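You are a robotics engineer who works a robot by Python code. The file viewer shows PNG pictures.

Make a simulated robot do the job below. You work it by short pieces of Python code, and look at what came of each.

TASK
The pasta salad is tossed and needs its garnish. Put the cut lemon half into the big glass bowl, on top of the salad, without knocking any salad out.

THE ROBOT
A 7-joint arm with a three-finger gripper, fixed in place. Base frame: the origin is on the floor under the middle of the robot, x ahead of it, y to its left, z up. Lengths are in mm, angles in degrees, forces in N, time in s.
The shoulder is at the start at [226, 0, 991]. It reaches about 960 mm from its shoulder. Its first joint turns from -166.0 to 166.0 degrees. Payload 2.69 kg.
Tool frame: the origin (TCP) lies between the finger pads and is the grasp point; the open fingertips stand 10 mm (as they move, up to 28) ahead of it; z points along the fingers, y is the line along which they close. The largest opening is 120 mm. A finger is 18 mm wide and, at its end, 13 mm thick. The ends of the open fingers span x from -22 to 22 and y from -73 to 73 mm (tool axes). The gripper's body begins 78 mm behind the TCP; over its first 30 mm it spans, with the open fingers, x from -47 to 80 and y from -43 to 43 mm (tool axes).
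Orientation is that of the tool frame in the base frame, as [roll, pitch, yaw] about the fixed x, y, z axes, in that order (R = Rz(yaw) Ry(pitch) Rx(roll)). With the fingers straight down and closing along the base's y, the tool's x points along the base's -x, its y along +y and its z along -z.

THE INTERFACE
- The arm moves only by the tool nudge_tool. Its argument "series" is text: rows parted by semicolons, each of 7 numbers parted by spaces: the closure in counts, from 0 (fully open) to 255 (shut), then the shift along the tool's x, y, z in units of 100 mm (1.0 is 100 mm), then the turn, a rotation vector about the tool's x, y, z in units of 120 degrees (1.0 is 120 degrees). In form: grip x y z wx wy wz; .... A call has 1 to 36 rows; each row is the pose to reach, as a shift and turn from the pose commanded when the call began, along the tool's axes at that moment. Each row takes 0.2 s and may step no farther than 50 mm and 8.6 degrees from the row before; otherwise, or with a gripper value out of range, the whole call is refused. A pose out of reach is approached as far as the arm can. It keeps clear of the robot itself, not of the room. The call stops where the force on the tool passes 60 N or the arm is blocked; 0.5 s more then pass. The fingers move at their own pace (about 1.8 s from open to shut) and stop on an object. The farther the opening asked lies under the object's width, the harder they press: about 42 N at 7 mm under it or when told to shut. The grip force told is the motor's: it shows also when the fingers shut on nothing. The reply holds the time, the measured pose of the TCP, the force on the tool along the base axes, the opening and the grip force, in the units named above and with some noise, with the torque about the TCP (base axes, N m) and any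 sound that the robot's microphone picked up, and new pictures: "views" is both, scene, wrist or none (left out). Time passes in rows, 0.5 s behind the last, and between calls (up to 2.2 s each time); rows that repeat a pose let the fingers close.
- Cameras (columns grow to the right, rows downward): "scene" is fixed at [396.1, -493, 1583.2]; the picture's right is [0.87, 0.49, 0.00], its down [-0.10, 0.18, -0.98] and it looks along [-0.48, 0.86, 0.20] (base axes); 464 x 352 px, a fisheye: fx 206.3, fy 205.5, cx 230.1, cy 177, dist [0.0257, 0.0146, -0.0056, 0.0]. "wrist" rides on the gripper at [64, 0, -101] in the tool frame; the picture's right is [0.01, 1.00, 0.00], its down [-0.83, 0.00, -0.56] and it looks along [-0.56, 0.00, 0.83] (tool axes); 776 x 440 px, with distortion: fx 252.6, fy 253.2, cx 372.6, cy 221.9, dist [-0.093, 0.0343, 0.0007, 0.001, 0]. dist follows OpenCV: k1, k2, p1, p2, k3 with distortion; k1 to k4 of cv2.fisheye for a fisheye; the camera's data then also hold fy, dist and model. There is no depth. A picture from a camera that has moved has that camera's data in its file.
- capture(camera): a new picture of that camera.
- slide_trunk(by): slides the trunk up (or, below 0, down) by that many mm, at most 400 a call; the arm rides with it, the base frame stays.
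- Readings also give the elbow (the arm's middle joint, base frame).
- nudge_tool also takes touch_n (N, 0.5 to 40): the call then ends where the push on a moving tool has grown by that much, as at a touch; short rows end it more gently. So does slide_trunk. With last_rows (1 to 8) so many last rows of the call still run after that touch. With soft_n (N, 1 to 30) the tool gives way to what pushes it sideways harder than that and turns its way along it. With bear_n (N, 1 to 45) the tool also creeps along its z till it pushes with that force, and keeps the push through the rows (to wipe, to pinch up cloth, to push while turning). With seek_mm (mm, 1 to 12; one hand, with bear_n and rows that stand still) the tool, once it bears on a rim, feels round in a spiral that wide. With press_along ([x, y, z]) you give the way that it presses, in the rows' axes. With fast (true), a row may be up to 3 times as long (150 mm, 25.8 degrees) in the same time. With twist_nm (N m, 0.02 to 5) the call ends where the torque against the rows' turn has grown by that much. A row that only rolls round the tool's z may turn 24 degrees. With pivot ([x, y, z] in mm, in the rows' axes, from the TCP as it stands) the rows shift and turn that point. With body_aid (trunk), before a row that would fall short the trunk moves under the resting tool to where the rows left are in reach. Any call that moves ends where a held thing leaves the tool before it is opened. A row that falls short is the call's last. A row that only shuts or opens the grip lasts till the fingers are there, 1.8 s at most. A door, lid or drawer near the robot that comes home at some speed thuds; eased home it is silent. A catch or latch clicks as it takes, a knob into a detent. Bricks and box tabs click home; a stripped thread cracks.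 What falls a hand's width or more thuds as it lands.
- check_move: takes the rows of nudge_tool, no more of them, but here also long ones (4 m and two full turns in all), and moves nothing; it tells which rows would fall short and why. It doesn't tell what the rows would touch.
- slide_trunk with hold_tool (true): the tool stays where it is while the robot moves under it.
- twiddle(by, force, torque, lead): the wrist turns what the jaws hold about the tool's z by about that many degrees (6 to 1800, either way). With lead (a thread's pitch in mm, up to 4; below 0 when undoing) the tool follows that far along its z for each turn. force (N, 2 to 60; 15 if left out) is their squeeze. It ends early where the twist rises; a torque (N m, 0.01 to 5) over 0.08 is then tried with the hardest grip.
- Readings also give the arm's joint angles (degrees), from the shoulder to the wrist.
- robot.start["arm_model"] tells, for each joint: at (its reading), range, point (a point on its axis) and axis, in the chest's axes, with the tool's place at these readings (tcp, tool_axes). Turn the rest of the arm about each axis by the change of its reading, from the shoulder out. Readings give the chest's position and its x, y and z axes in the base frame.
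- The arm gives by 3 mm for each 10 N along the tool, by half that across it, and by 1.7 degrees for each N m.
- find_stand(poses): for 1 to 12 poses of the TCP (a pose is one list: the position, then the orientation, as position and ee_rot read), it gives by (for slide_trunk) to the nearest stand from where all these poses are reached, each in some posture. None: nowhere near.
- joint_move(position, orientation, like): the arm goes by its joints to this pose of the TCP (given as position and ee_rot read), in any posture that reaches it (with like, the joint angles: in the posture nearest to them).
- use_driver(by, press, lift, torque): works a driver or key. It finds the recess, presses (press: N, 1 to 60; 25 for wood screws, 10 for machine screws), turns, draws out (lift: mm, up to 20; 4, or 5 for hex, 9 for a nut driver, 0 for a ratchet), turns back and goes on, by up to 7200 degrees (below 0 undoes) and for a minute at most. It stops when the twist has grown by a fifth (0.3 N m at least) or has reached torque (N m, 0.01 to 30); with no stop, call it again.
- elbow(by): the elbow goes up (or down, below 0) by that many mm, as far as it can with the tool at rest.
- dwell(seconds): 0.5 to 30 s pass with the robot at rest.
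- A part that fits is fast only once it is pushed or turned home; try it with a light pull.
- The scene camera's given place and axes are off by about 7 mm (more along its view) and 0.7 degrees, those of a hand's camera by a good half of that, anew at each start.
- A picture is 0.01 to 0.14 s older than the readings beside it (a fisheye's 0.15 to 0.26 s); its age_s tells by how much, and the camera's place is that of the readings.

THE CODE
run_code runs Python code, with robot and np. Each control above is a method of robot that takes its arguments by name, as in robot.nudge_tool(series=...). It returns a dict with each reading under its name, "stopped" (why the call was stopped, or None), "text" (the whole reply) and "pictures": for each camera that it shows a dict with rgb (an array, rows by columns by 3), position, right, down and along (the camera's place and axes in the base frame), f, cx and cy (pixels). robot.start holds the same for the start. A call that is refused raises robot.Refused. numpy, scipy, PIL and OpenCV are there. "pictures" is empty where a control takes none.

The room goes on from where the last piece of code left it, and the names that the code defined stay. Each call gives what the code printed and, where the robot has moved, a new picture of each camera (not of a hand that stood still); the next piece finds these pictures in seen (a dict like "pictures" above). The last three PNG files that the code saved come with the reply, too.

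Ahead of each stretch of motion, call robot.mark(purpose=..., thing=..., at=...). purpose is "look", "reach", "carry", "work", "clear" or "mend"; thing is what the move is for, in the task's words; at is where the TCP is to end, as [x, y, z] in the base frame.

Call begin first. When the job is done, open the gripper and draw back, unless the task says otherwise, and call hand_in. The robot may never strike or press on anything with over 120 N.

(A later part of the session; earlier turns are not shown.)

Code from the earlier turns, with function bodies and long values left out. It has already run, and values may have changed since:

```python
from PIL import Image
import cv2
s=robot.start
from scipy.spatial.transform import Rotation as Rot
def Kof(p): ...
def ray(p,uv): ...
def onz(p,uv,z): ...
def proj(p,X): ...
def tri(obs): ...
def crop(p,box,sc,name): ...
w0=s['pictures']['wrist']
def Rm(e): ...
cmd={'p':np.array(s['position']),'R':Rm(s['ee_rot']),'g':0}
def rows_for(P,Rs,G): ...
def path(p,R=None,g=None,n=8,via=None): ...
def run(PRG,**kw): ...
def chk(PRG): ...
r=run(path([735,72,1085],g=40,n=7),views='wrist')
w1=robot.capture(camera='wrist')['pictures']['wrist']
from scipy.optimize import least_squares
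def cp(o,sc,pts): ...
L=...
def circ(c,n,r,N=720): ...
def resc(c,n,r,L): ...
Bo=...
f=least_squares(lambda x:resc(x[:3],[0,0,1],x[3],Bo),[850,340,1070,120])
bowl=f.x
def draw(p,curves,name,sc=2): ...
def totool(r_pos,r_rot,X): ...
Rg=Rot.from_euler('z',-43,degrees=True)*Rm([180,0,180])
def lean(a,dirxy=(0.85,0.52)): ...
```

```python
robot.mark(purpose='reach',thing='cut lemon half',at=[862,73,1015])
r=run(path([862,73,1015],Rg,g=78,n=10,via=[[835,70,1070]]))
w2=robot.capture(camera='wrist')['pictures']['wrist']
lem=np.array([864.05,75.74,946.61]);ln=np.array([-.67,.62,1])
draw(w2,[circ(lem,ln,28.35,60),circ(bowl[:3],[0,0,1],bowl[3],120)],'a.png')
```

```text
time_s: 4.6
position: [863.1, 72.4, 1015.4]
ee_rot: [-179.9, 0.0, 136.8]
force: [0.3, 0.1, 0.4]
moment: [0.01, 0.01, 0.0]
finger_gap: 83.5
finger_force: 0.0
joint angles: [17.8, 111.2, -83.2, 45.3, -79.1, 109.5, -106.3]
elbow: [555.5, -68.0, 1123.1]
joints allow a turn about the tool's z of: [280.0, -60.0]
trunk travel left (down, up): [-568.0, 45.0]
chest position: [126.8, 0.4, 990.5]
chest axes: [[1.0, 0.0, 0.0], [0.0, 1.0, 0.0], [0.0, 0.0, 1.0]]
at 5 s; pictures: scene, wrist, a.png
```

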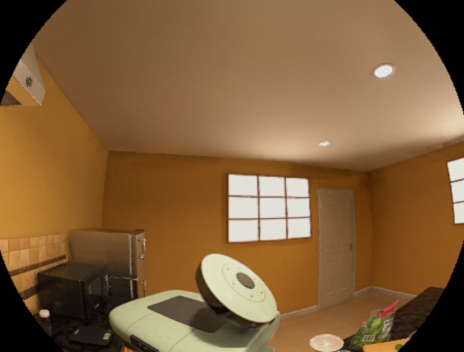

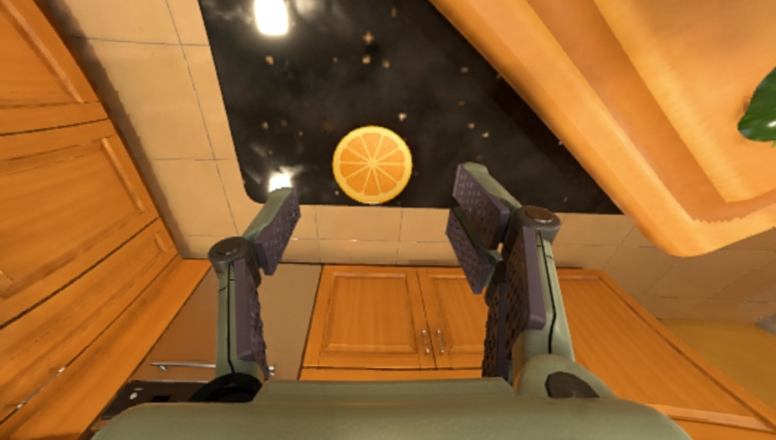

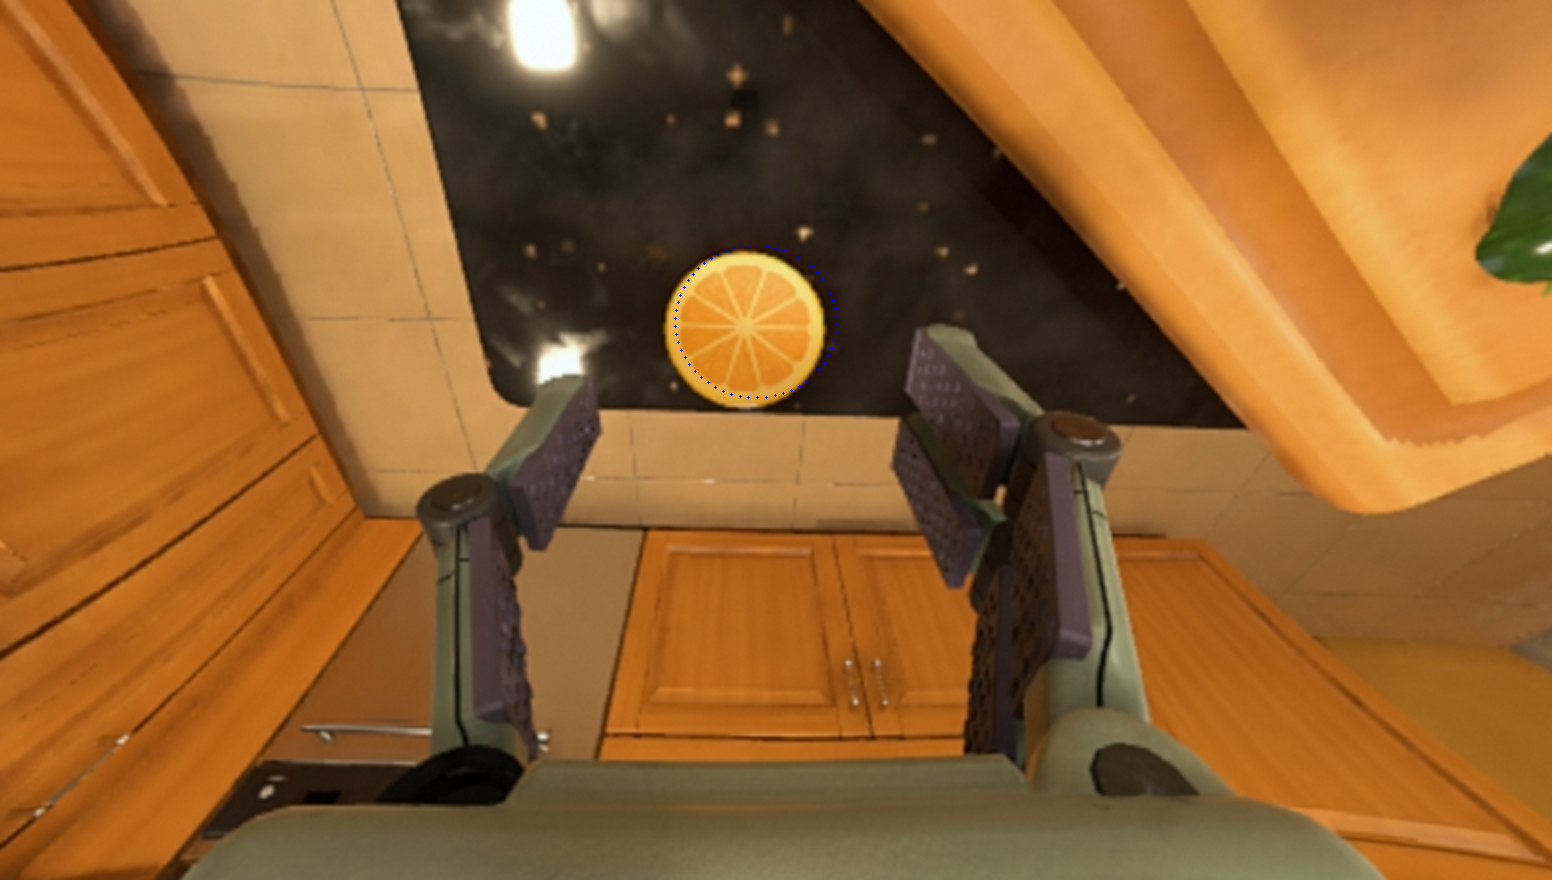

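```python
def refine(p,uv,rad=2):
    g=p['rgb'].astype(float).sum(2);u,v=uv
    for _ in range(3):
        i,j=int(round(u)),int(round(v));W=g[j-rad:j+rad+1,i-rad:i+rad+1];W=np.clip(W-(W.min()*.6+W.max()*.4),0,None)
        yy,xx=np.mgrid[j-rad:j+rad+1,i-rad:i+rad+1];u,v=(W*xx).sum()/W.sum(),(W*yy).sum()/W.sum()
    return (u,v)
W=[w0,w1,w2]
S=[[(384,279.4),(400,226),(402,116.5)],[(393.7,264),(413.5,203),(385.5,64)],[(388.6,258.4),(408,195),(366,59.5)],[(395.3,255),(416.5,188.5),(368,37.5)],[(404,295.8),(424.5,248.5),(471,125.5)],[(406.3,301.5),(426.5,258),(485,134.5)],[(333.3,284),(336.3,233),(336.5,192.5)],[(356,234.5),(367,158),(269.5,60)]]
S=[[refine(p,u,4 if p is w2 else 2) for p,u in zip(W,t)] for t in S]
T=S+[[(362.8,297),(374,243.5),(372.3,162.8)]]
poses=[(s['position'],s['ee_rot']),([737.3,71.1,1084.3],[180,.1,180]),(r['position'],r['ee_rot'])]
def corr(p,R,h):
    q=dict(p);q['position']=p['position']+R.apply(h[:3]);D=R*Rot.from_rotvec(h[3:6],degrees=True)*R.inv()
    for k in('right','down','along'): q[k]=D.apply(p[k])
    return q
FL=[[(190,77),(180.5,44)],[(277.5,148.5),(275.5,124)],[(339,72.5),(340,38.5)]]
def res(x):
    h=x[:6];Q=[corr(p,Rm(ps[1]),h+x[6+6*i:12+6*i]) for i,(p,ps) in enumerate(zip(W,poses))]
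    X=x[24:].reshape(-1,3);o=list(h[:3]/3)+list(h[3:]/.35)
    for i in range(3): o+=list(x[6+6*i:9+6*i]/.4)+list(x[9+6*i:12+6*i]/.07)
    for t,Xi in zip(T,X):
        for q,u in zip(Q,t): o+=list((proj(q,Xi)[0]-u)/.4)
    o+=list((X[:8,2]-X[:8,2].mean())/.2)
    return np.array(o)
X0=np.array([tri(list(zip(W,t)))[0] for t in T]);print(X0)
f=least_squares(res,np.r_[np.zeros(24),X0.ravel()]);h=f.x[:6];print(h,f.cost);print(f.x[24:].reshape(-1,3))
print(np.sqrt(np.diag(np.linalg.inv(f.jac.T@f.jac)))[[0,1,2,3,4,5,-3,-2,-1]])
crop(w2,(200,110,580,310),4,'a.png')
```

```text
[[859.01 107.4  916.19]
 [825.3  121.51 915.62]
 [813.64 113.05 915.58]
 [804.97 123.11 915.39]
 [901.95 143.79 914.13]
 [915.06 148.54 915.59]
 [868.84  24.28 918.52]
 [767.27  65.06 917.28]
 [862.07  73.76 949.5 ]]
[ 3.73 -1.5  -0.02 -0.21 -0.1   0.17] 7.421858423931807
[[856.44 107.05 915.96]
 [822.52 121.34 915.94]
 [810.81 112.93 915.93]
 [802.15 123.   915.92]
 [898.46 143.07 915.93]
 [912.46 147.92 915.97]
 [867.12  22.96 916.  ]
 [764.22  64.95 916.02]
 [859.9   73.21 948.16]]
[1.73 1.82 3.   0.27 0.15 0.25 1.46 1.66 3.49]
at 5 s; pictures: a.png
```

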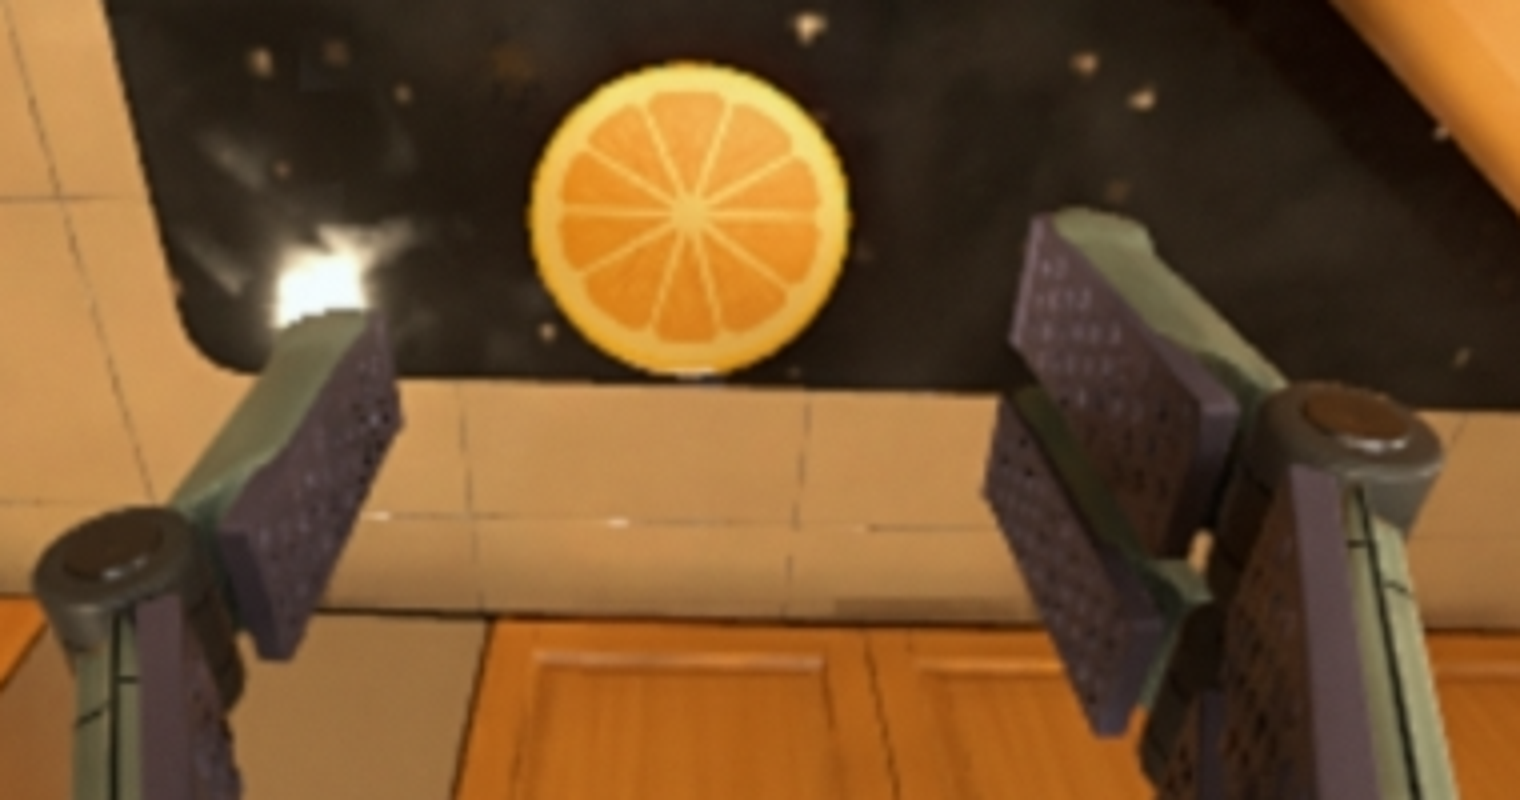

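```python
tips=cp((200,110),4,[(382,313),(400,425),(1036,217),(1012,340),(1003,392),(986,492)])
def res2(x):
    zt=x[-1];o=res(x[:-1]);R=Rm(poses[2][1]);q=corr(w2,R,x[:6]);g=83.5/2
    P=np.array([[9,-g,zt],[-9,-g,zt],[22,g,zt],[4,g,zt],[-4,g,zt],[-22,g,zt]])
    return np.r_[o,((proj(q,R.apply(P)+poses[2][0])-tips)/1.5).ravel()]
f2=least_squares(res2,np.r_[f.x,22]);h=f2.x[:6];print(h,f2.x[-1],f2.cost,f2.fun[-12:]*1.5);print(f2.x[24:-1].reshape(-1,3)[-2:])
Q=[corr(p,Rm(ps[1]),h+f2.x[6+6*i:12+6*i]) for i,(p,ps) in enumerate(zip(W,poses))]
L3=[(Q[1],L[0][1]),(Q[0],L[1][1]),(Q[2],cp((200,110),4,[(690,61),(800,103),(851,215),(805,328),(692,378),(577,330),(530,215),(578,105)]))]
fl=least_squares(lambda x:resc(x[:3],[x[3],x[4],1],x[5],L3),[860,73,948,-.6,.6,28]);print(fl.x,fl.cost)
fb=least_squares(lambda x:resc(x[:3],[0,0,1],x[3],[(Q[0],Bo[0][1]),(Q[1],Bo[1][1])]),bowl);print(fb.x,fb.cost);bowl=fb.x
```

```text
[ 3.55 -1.09 -0.01 -0.27 -0.11  0.29] 16.763017170443977 8.925303168397877 [ 0.04 -1.    0.86 -0.    0.17 -0.92  0.14  0.42 -0.09  0.29 -1.    1.51]
[[764.62  65.3  915.77]
 [860.4   73.35 947.95]]
[859.87  74.19 948.65  -0.64   0.62  28.38] 3.3761940615810175
[ 814.07  304.94 1065.72  118.97] 1.458786147428269
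at 5 s; pictures: none, as the robot has not moved
```

```python
robot.mark(purpose='reach',thing='cut lemon half',at=[860,73.5,952])
P,Rs,G=path([860,73.5,952],Rg,g=88,n=7)
P+=[P[-1]];Rs+=[Rs[-1]];G+=[143]
r=run((P,Rs,G))
w3=robot.capture(camera='wrist');print(w3['text']);w3=w3['pictures']['wrist']
crop(w3,(200,100,580,380),3,'a.png')
```

```text
time_s: 6.9
position: [859.6, 71.7, 951.8]
ee_rot: [-179.9, 0.2, 136.7]
force: [-0.1, 0.1, -1.1]
moment: [-0.02, 0.03, -0.01]
finger_gap: 53.2
finger_force: 1.3
joint angles: [22.8, 106.3, -83.9, 56.2, -79.7, 104.0, -101.3]
elbow: [554.5, -100.7, 1092.6]
joints allow a turn about the tool's z of: [280.0, -70.0]
trunk travel left (down, up): [-568.0, 45.0]
chest position: [126.8, 0.4, 990.5]
chest axes: [[1.0, 0.0, 0.0], [0.0, 1.0, 0.0], [0.0, 0.0, 1.0]]
taken
at 7 s; pictures: scene, wrist, a.png
```

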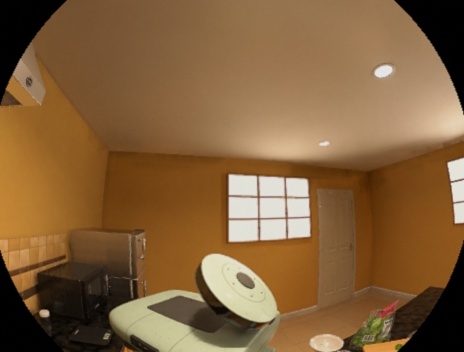

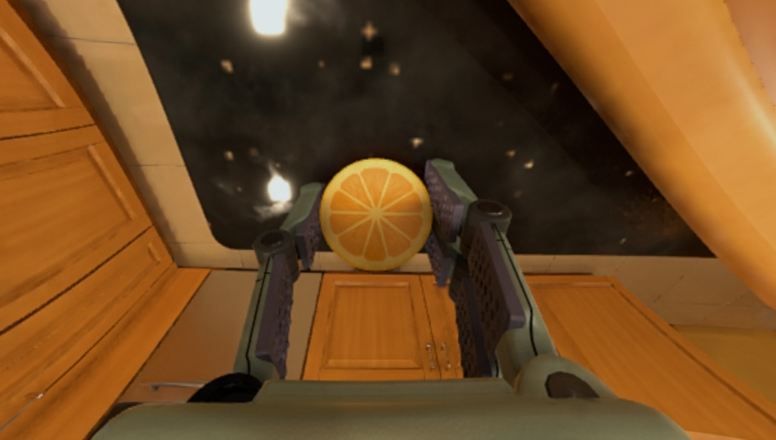

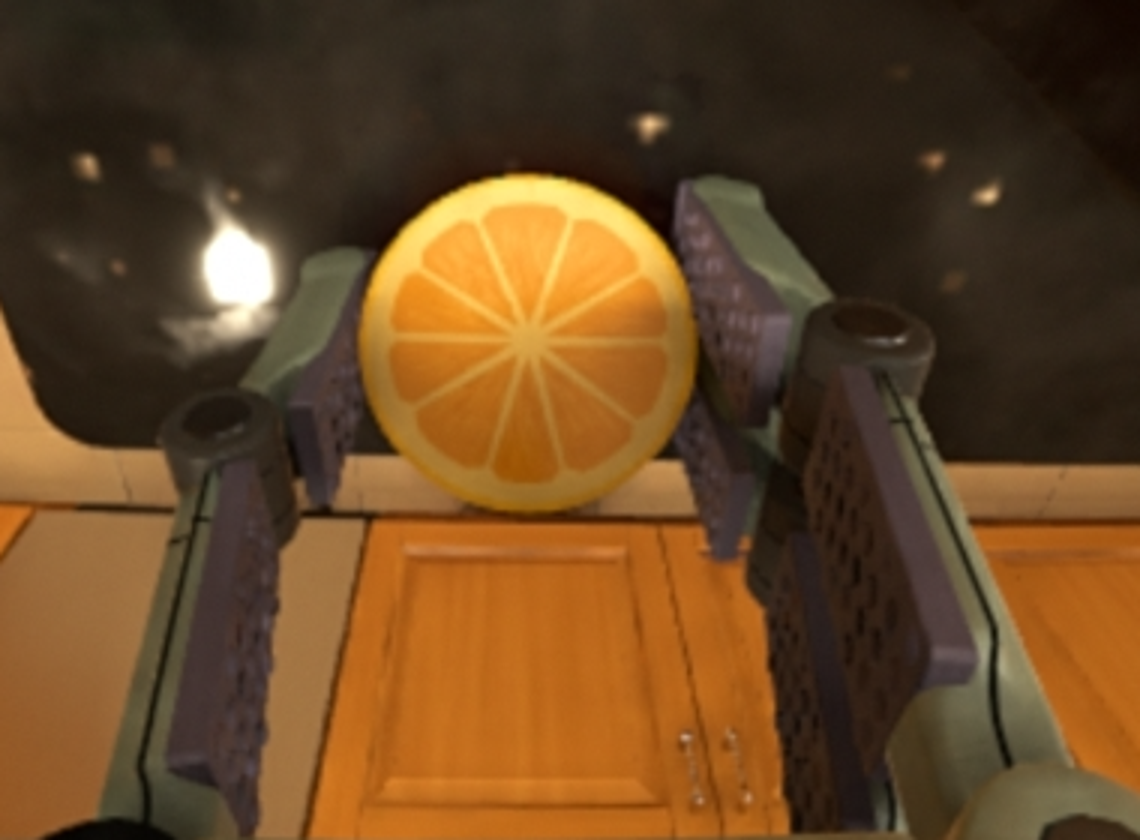

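```python
r=run(([cmd['p']],[cmd['R']],[152]),views='wrist')
crop(r['pictures']['wrist'],(200,100,580,380),3,'a.png')
Rc=lean(17)*Rg
pa=path([822,200,1135],Rc,n=16,via=[[860,73,1050],[850,70,1150]])
print(np.array(pa[0]).round());chk(pa)
```

```text
time_s: 7.5
position: [859.6, 71.7, 952.0]
ee_rot: [-179.9, 0.2, 136.7]
force: [0.3, -0.8, 0.4]
mean force: [-0.24, 0.2, 0.82]
moment: [0.0, 0.03, 0.01]
finger_gap: 51.8
finger_force: 14.4
joint angles: [22.8, 106.3, -83.9, 56.2, -79.8, 104.0, -101.3]
elbow: [554.5, -100.7, 1092.6]
joints allow a turn about the tool's z of: [280.0, -70.0]
trunk travel left (down, up): [-568.0, 45.0]
chest position: [126.8, 0.4, 990.6]
chest axes: [[1.0, 0.0, 0.0], [0.0, 1.0, 0.0], [0.0, 0.0, 1.0]]
[[ 860.   73.  955.]
 [ 860.   73.  963.]
 [ 860.   73.  977.]
 [ 859.   74.  995.]
 [ 858.   74. 1016.]
 [ 857.   76. 1040.]
 [ 855.   81. 1064.]
 [ 851.   88. 1086.]
 [ 848.   99. 1105.]
 [ 843.  114. 1119.]
 [ 838.  132. 1129.]
 [ 833.  151. 1135.]
 [ 829.  170. 1136.]
 [ 825.  186. 1136.]
 [ 823.  196. 1135.]
 [ 822.  200. 1135.]]
every row is in reach
at 8 s; pictures: scene, wrist, a.png
```

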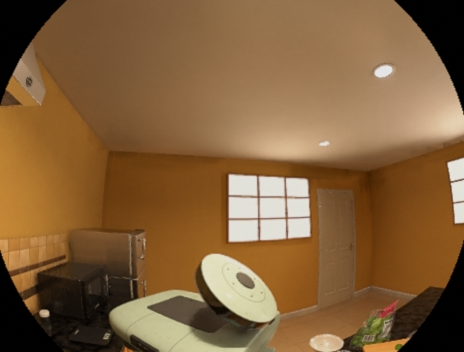

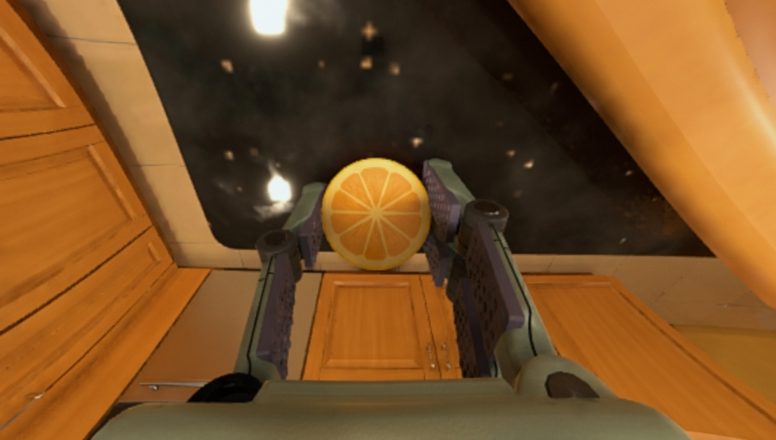

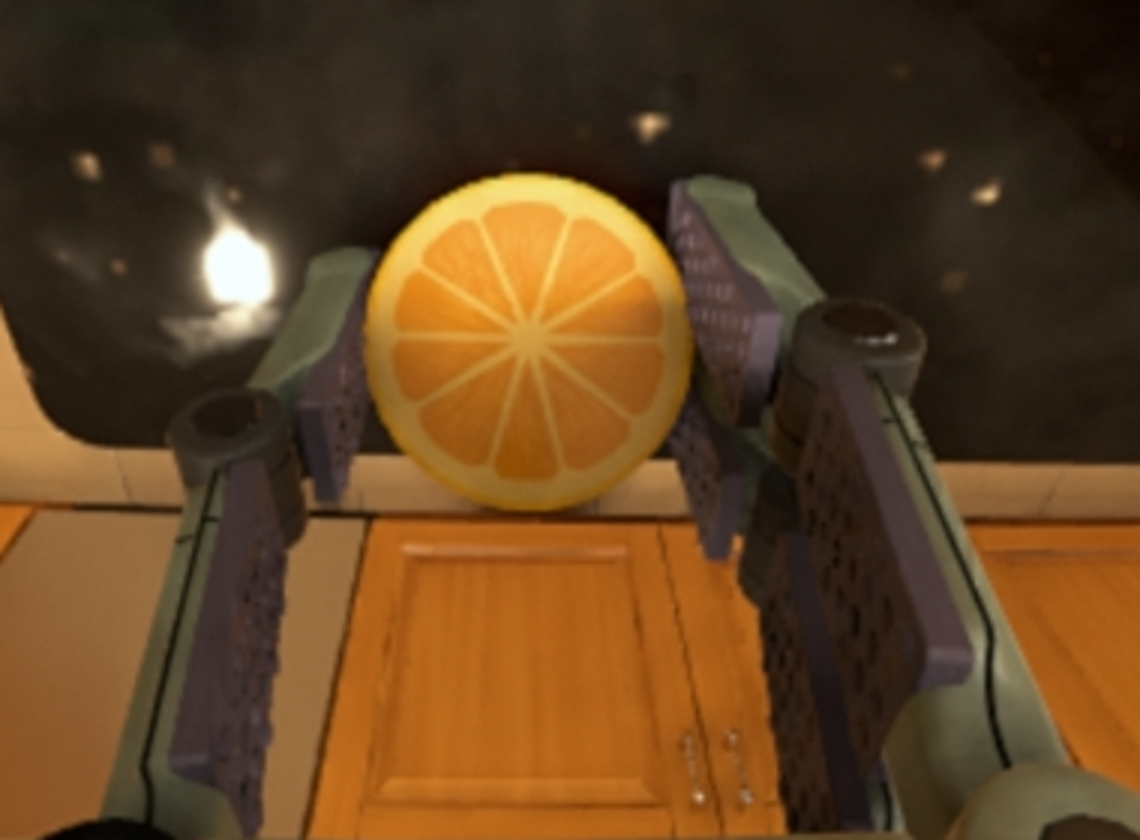

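```python
Rc=lean(16)*Rg
P,Rs,G=path([814,298,1112],Rc,n=20,via=[[860,70,1080],[835,50,1165],[812,220,1150]])
t=np.arange(1,21)/20;u=0.5-0.5*np.cos(np.pi*np.clip(t/0.75,0,1));Rs=[lean(16*a)*Rg for a in u]
rim=circ(bowl[:3],[0,0,1],bowl[3])
def boxd(X,lo,hi): return np.linalg.norm(np.maximum(0,np.maximum(np.array(lo)-X,X-np.array(hi))),axis=1).min()
for p,R in zip(P,Rs):
    X=R.inv().apply(rim-p);print(p.round(),round(boxd(X,[-22,-56,-78],[22,56,24])),round(np.linalg.norm(X-[0,0,4],axis=1).min()-38),round(boxd(X,[-47,-43,-140],[85,43,-78])))
pa=(P,Rs,G);chk(pa)
```

```text
[860.  73. 955.] 77 126 24
[860.  73. 964.] 73 120 25
[860.  73. 979.] 71 111 26
[859.  72. 998.] 71 100 29
[ 857.   72. 1021.] 71 90 44
[ 855.   73. 1045.] 68 81 65
[ 851.   76. 1069.] 63 74 86
[ 846.   84. 1091.] 55 68 107
[ 841.   97. 1109.] 50 61 123
[ 836.  114. 1123.] 49 52 133
[ 830.  137. 1133.] 50 42 137
[ 825.  164. 1137.] 46 33 136
[ 821.  192. 1138.] 38 30 132
[ 818.  219. 1135.] 30 36 127
[ 816.  244. 1130.] 29 46 122
[ 815.  264. 1125.] 34 58 117
[ 814.  280. 1120.] 44 69 112
[ 814.  290. 1116.] 53 76 108
[ 814.  296. 1113.] 58 81 105
[ 814.  298. 1112.] 59 82 104
every row is in reach
at 8 s; pictures: scene, wrist
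```

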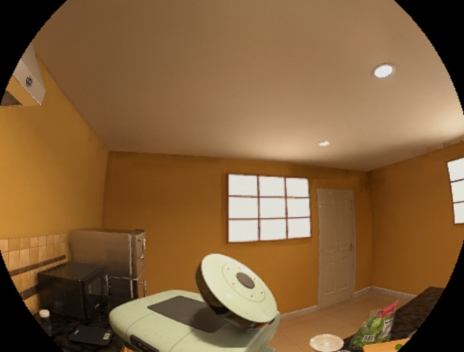

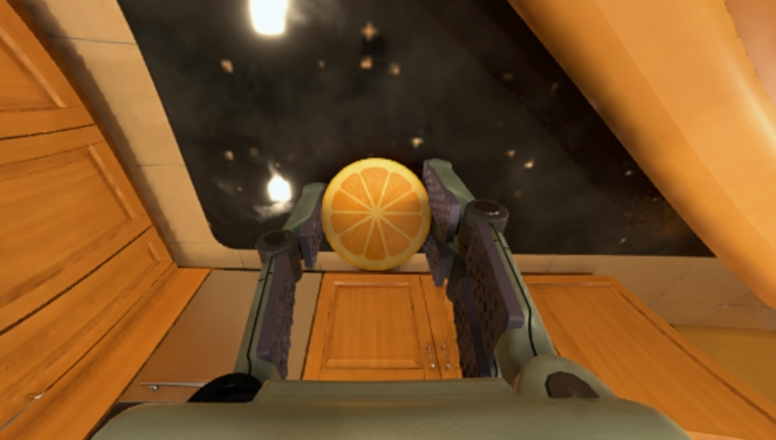

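```python
robot.mark(purpose='carry',thing='cut lemon half',at=[814,298,1112])
r4=run(pa)
w4=robot.capture(camera='wrist')['pictures']['wrist']
q4=corr(w4,Rm(r4['ee_rot']),h)
draw(q4,[circ(bowl[:3],[0,0,1],bowl[3],120),[[814,305,z] for z in range(970,1040,10)]],'a.png')
```

```text
time_s: 11.9
position: [814.0, 297.2, 1112.4]
ee_rot: [164.3, 4.4, 136.2]
force: [-0.5, -1.3, -0.2]
moment: [0.0, 0.01, 0.0]
finger_gap: 51.8
finger_force: 14.8
joint angles: [1.0, 119.2, -80.5, 47.2, -79.2, 100.7, -86.1]
elbow: [537.9, 29.5, 1171.0]
joints allow a turn about the tool's z of: [260.0, -80.0]
trunk travel left (down, up): [-568.0, 45.0]
chest position: [126.8, 0.4, 990.5]
chest axes: [[1.0, 0.0, 0.0], [0.0, 1.0, 0.0], [0.0, 0.0, 1.0]]
at 12 s; pictures: scene, wrist, a.png
```

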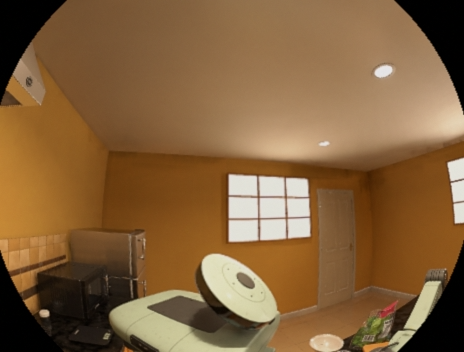

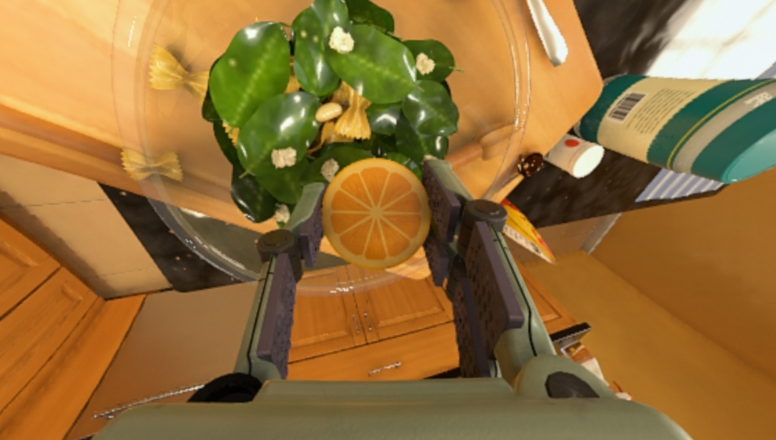

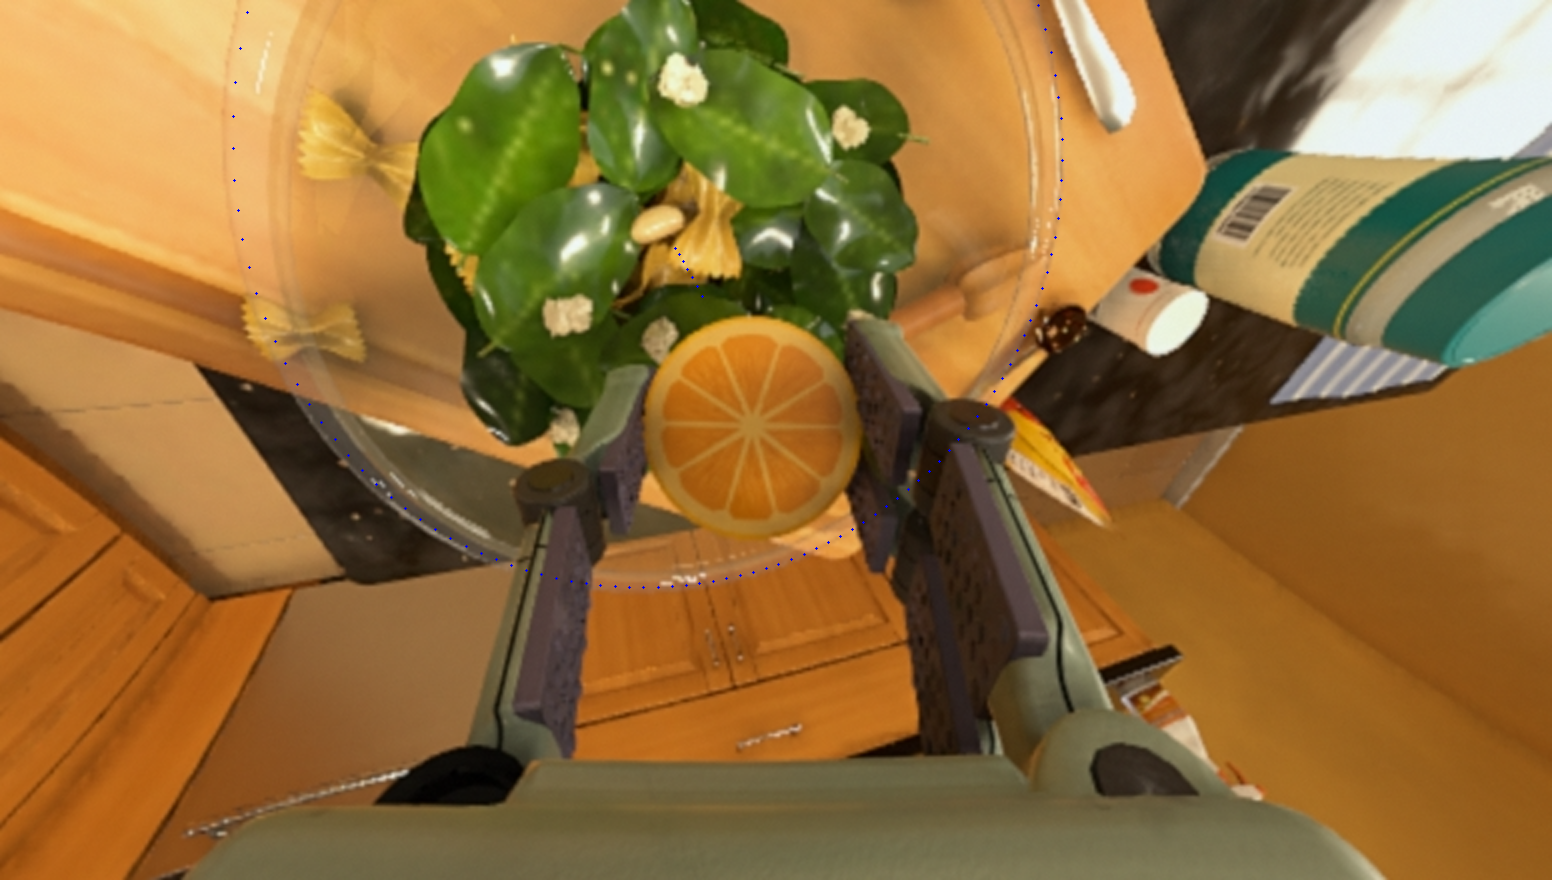

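```python
for n,a,b in [('nut',(675,238),(328.5,112)),('A',(641,242),(284,157)),('B',(637,268),(330,169)),('C',(755,216),(341,40)),('D',(732,259),(425,63)),('stem',(738,280),(463,70)),('drop',(729,188),(303,34)),('farf corner',(647,265),(369,137)),('farf corner2',(697,226),(343,83))]:
    print(n,*tri([(Q[1],a),(q4,b)]))
crop(w4,(190,0,480,230),5,'a.png')
for a in (6,9,12): chk(path([812,305,1035],lean(a)*Rg,n=8))
```

```text
nut [ 784.67  312.88 1035.44] [array([ 0.7, -0.8]), array([0.6, 1.1])]
A [ 779.98  273.86 1045.63] [array([ 0.9, -1.6]), array([1.2, 1.8])]
B [ 807.32  286.7  1046.35] [array([ 0.3, -0.6]), array([0.4, 0.7])]
C [ 763.33  347.04 1036.12] [array([ 1.9, -1.2]), array([0.9, 1.9])]
D [ 810.74  379.44 1030.57] [array([ 0.7, -0.7]), array([0.4, 1.1])]
stem [ 832.55  397.05 1033.84] [array([ 0.6, -0.8]), array([0.4, 1.1])]
drop [ 747.27  334.56 1023.25] [array([ 1.3, -0.9]), array([0.7, 1.3])]
farf corner [ 819.74  319.27 1029.65] [array([ 0.5, -1. ]), array([0.6, 1.2])]
farf corner2 [ 779.74  332.36 1028.16] [array([-0.8,  0.9]), array([-0.7, -1.2])]
every row is in reach
every row is in reach
every row is in reach
at 12 s; pictures: scene, wrist, a.png
```

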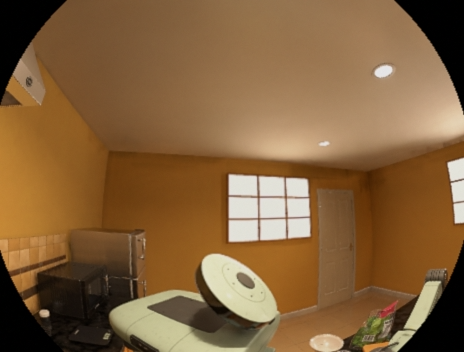

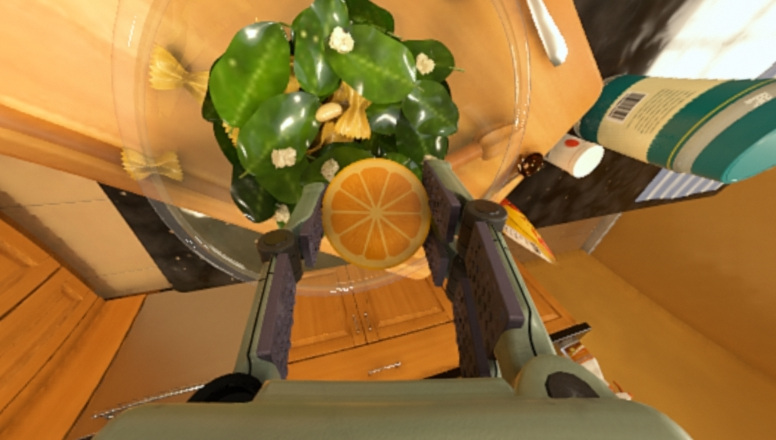

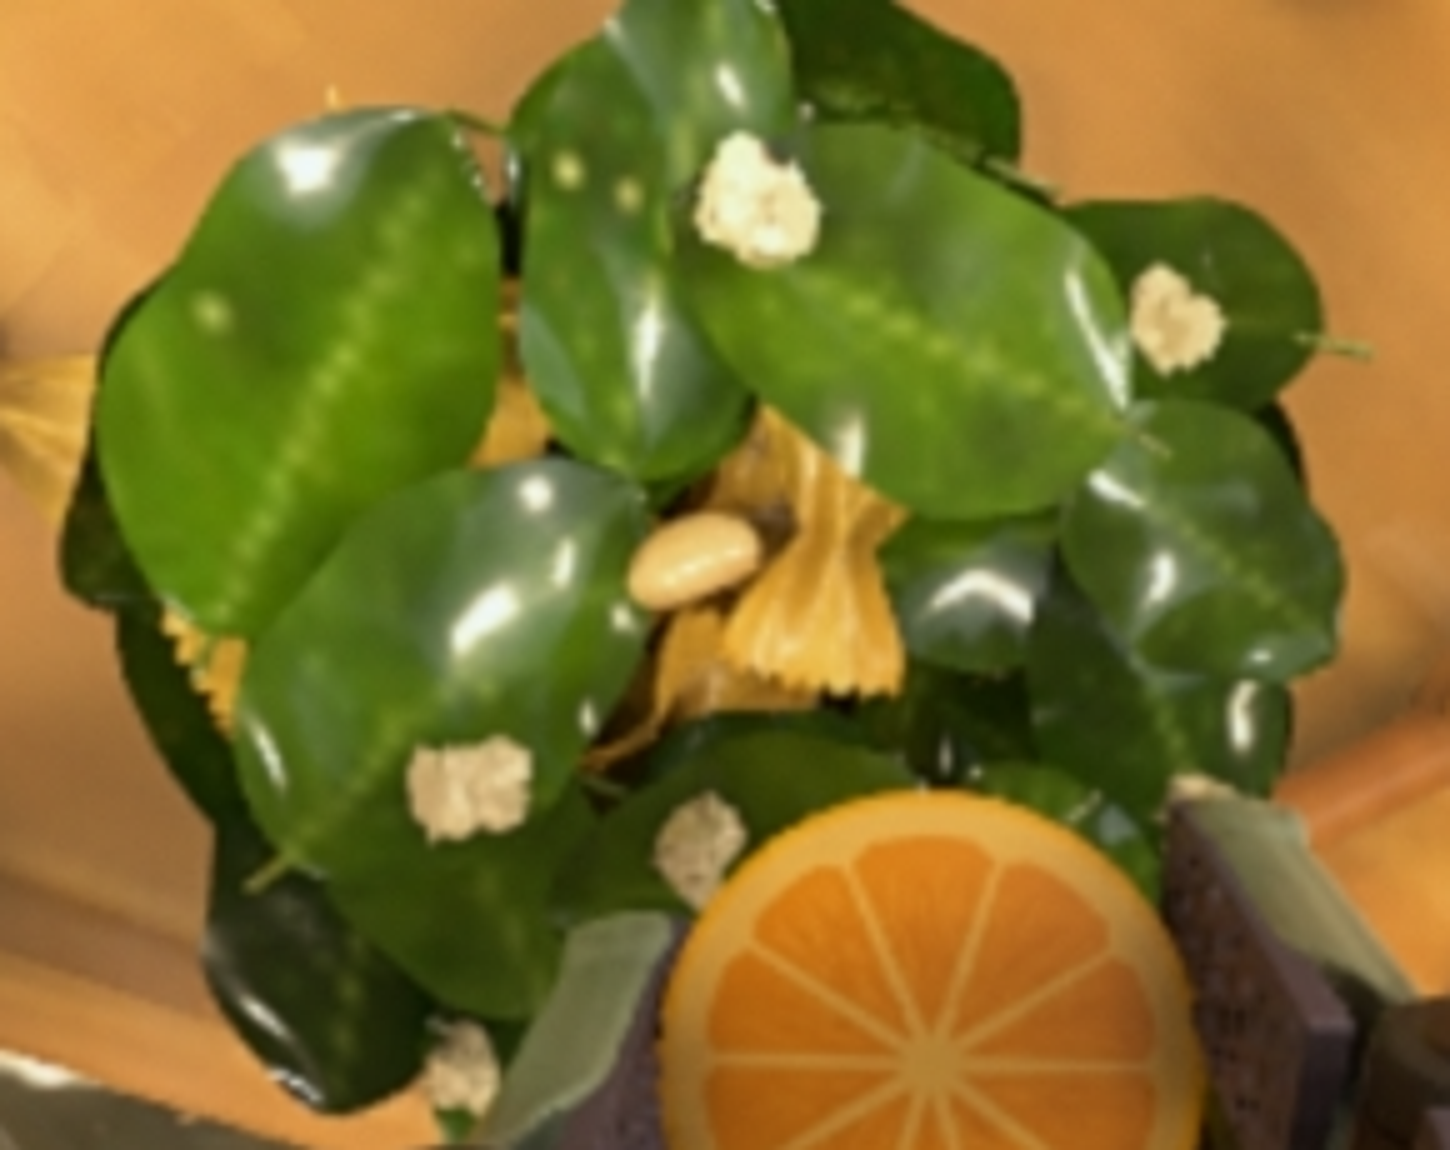

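```python
Rp=lean(10)*Rg
P,Rs,G=path([804,317,1056],Rp,n=16,via=[[804,317,1098],[804,317,1075]])
t=np.arange(1,17)/16;u=0.5-0.5*np.cos(np.pi*np.clip(t/0.65,0,1));Rs=[lean(16-6*a)*Rg for a in u]
pa=(P,Rs,G);c=robot.check_move(series=rows_for(*pa))['text'];print(c)
if c.startswith('every row'):
    robot.mark(purpose='carry',thing='cut lemon half',at=[804,317,1062])
    r5=run(pa,touch_n=2.0)
    w5=robot.capture(camera='wrist')['pictures']['wrist'];crop(w5,(100,0,620,380),3,'a.png')
```

```text
every row is in reach
time_s: 15.3
position: [803.0, 316.0, 1065.2]
ee_rot: [170.2, 2.8, 136.7]
force: [0.0, 0.1, -0.9]
moment: [0.03, 0.03, 0.01]
finger_gap: 51.8
finger_force: 14.8
joint angles: [-2.3, 115.9, -82.9, 46.9, -78.9, 102.9, -84.2]
elbow: [547.7, 48.7, 1152.1]
joints allow a turn about the tool's z of: [260.0, -80.0]
trunk travel left (down, up): [-568.0, 45.0]
chest position: [126.8, 0.4, 990.5]
chest axes: [[1.0, 0.0, 0.0], [0.0, 1.0, 0.0], [0.0, 0.0, 1.0]]
stopped in row 14: the force on the tool changed by as much as was asked; the commanded pose now lies on the row's line, as far along as the tool got
at 15 s; pictures: scene, wrist, a.png
```

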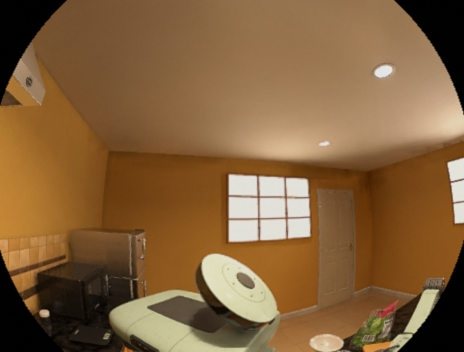

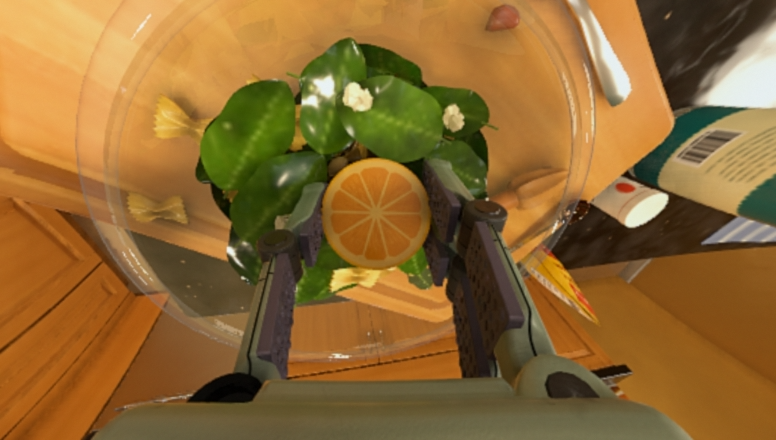

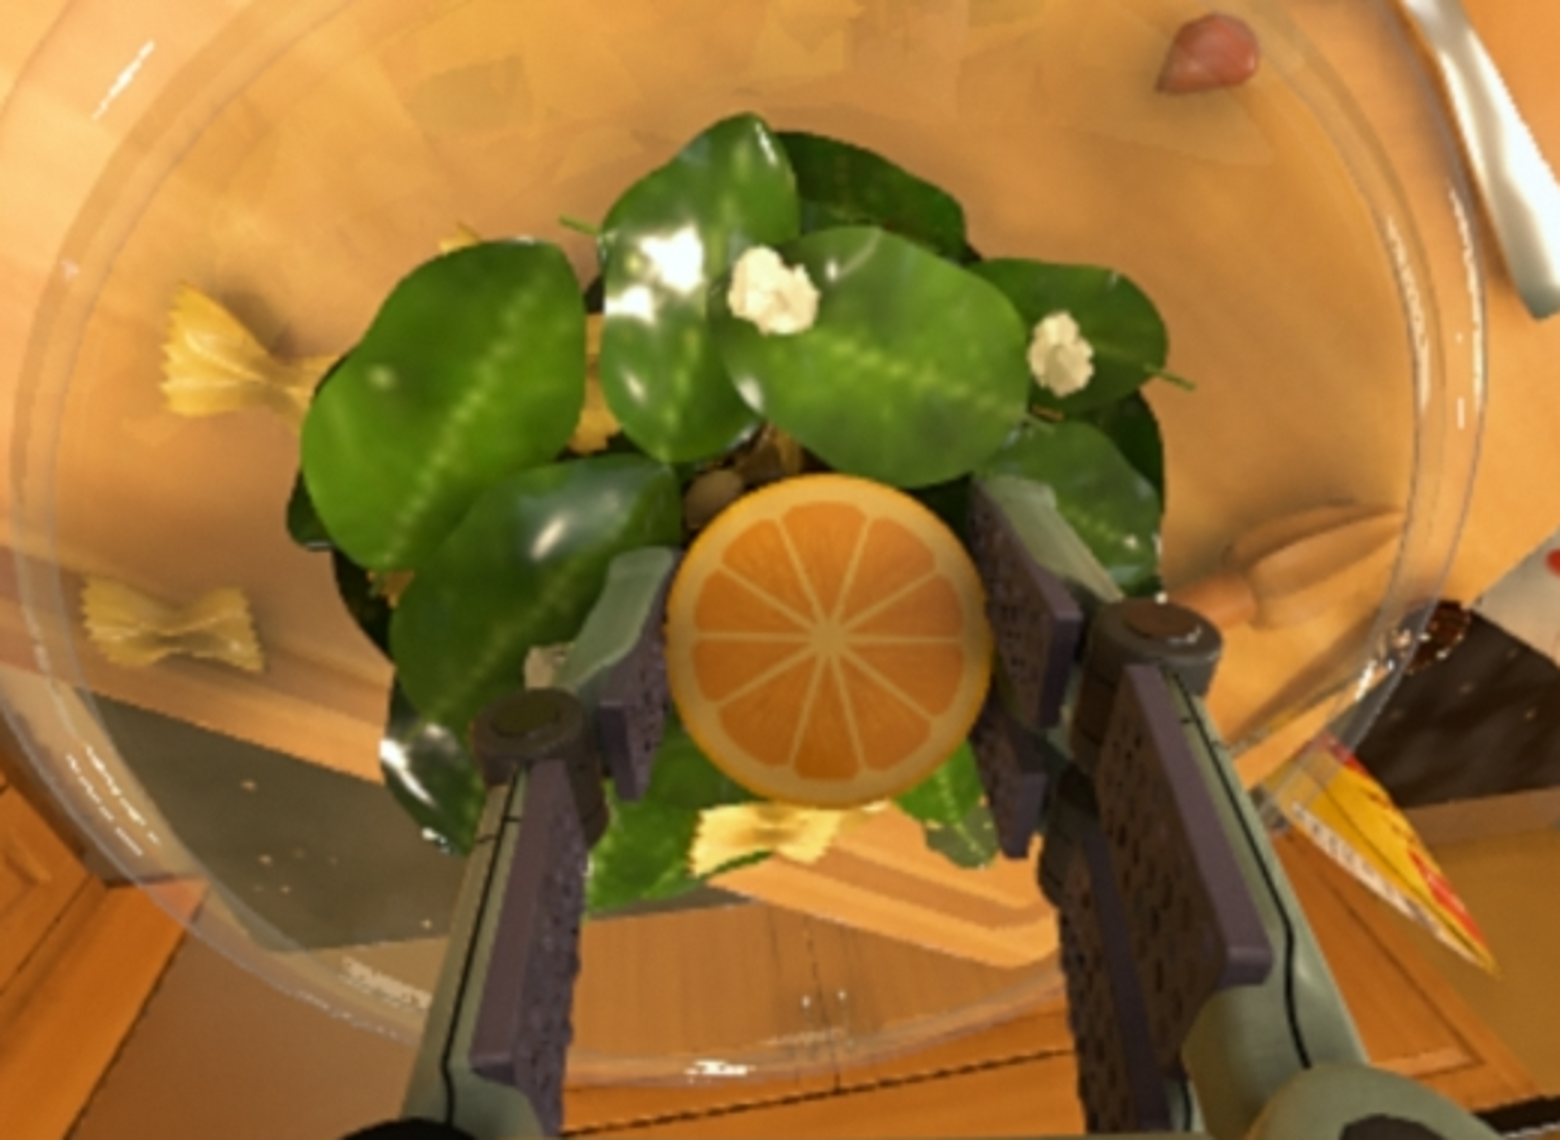

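```python
print(robot.dwell(seconds=1.0)['text'])
q5=corr(w5,Rm(r5['ee_rot']),h)
for n,a,b,c in [('C',(755,216),(341,40),(357.5,97)),('D',(732,259),(425,63),(453,117)),('stem',(738,280),(463,70),(497,128))]:
    print(n,*tri([(Q[1],a),(q4,b),(q5,c)]))
print(proj(q5,[[784.67,312.88,1035.44],[779.98,273.86,1045.63]]))
```

```text
time_s: 18.2
position: [803.0, 316.0, 1065.3]
ee_rot: [170.2, 2.8, 136.7]
force: [-0.1, 0.4, -0.7]
mean force: [-0.09, 0.22, -0.51]
moment: [0.02, 0.0, -0.01]
finger_gap: 51.8
finger_force: 14.7
joint angles: [-2.3, 115.9, -82.9, 46.9, -78.9, 102.9, -84.2]
elbow: [547.7, 48.7, 1152.1]
trunk travel left (down, up): [-568.0, 45.0]
chest position: [126.8, 0.4, 990.5]
chest axes: [[1.0, 0.0, 0.0], [0.0, 1.0, 0.0], [0.0, 0.0, 1.0]]
C [ 763.79  348.08 1035.42] [array([ 1.4, -1.2]), array([2.5, 1. ]), array([-1.9,  0.7])]
D [ 810.09  379.19 1030.4 ] [array([ 0.8, -1.5]), array([-0.5,  0.5]), array([1.7, 1.6])]
stem [ 831.49  395.47 1034.44] [array([ 0.7, -1.1]), array([-1.6,  1.7]), array([ 2.7, -0.1])]
[[336.99 175.85]
 [284.18 227.02]]
at 18 s; pictures: scene, wrist
```

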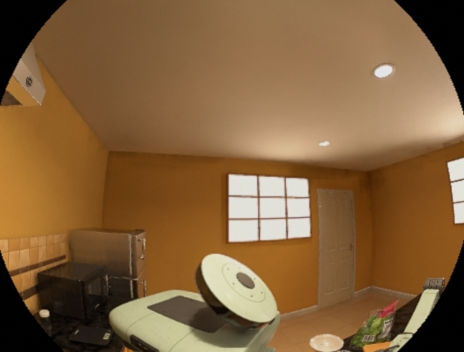

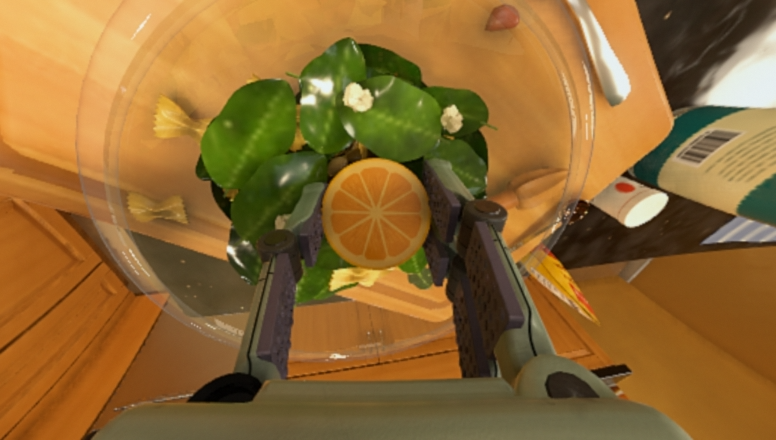

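```python
robot.mark(purpose='carry',thing='cut lemon half',at=[803,316,1059])
P,Rs,G=path(cmd['p']+[0,0,-6],n=5)
r6=run((P,Rs,G),touch_n=1.5)
w6=robot.capture(camera='wrist')['pictures']['wrist'];crop(w6,(100,0,620,380),3,'a.png')
```

```text
time_s: 19.5
position: [802.7, 315.8, 1063.6]
ee_rot: [170.3, 2.8, 136.7]
force: [0.5, 0.1, 0.1]
moment: [0.03, 0.01, 0.0]
finger_gap: 51.8
finger_force: 14.4
joint angles: [-2.1, 115.7, -82.9, 47.4, -78.9, 102.7, -84.0]
elbow: [546.0, 48.0, 1148.3]
joints allow a turn about the tool's z of: [260.0, -80.0]
trunk travel left (down, up): [-568.0, 45.0]
chest position: [126.8, 0.4, 990.5]
chest axes: [[1.0, 0.0, 0.0], [0.0, 1.0, 0.0], [0.0, 0.0, 1.0]]
stopped in row 3: the force on the tool changed by as much as was asked; the commanded pose now lies on the row's line, as far along as the tool got
at 20 s; pictures: scene, wrist, a.png
```

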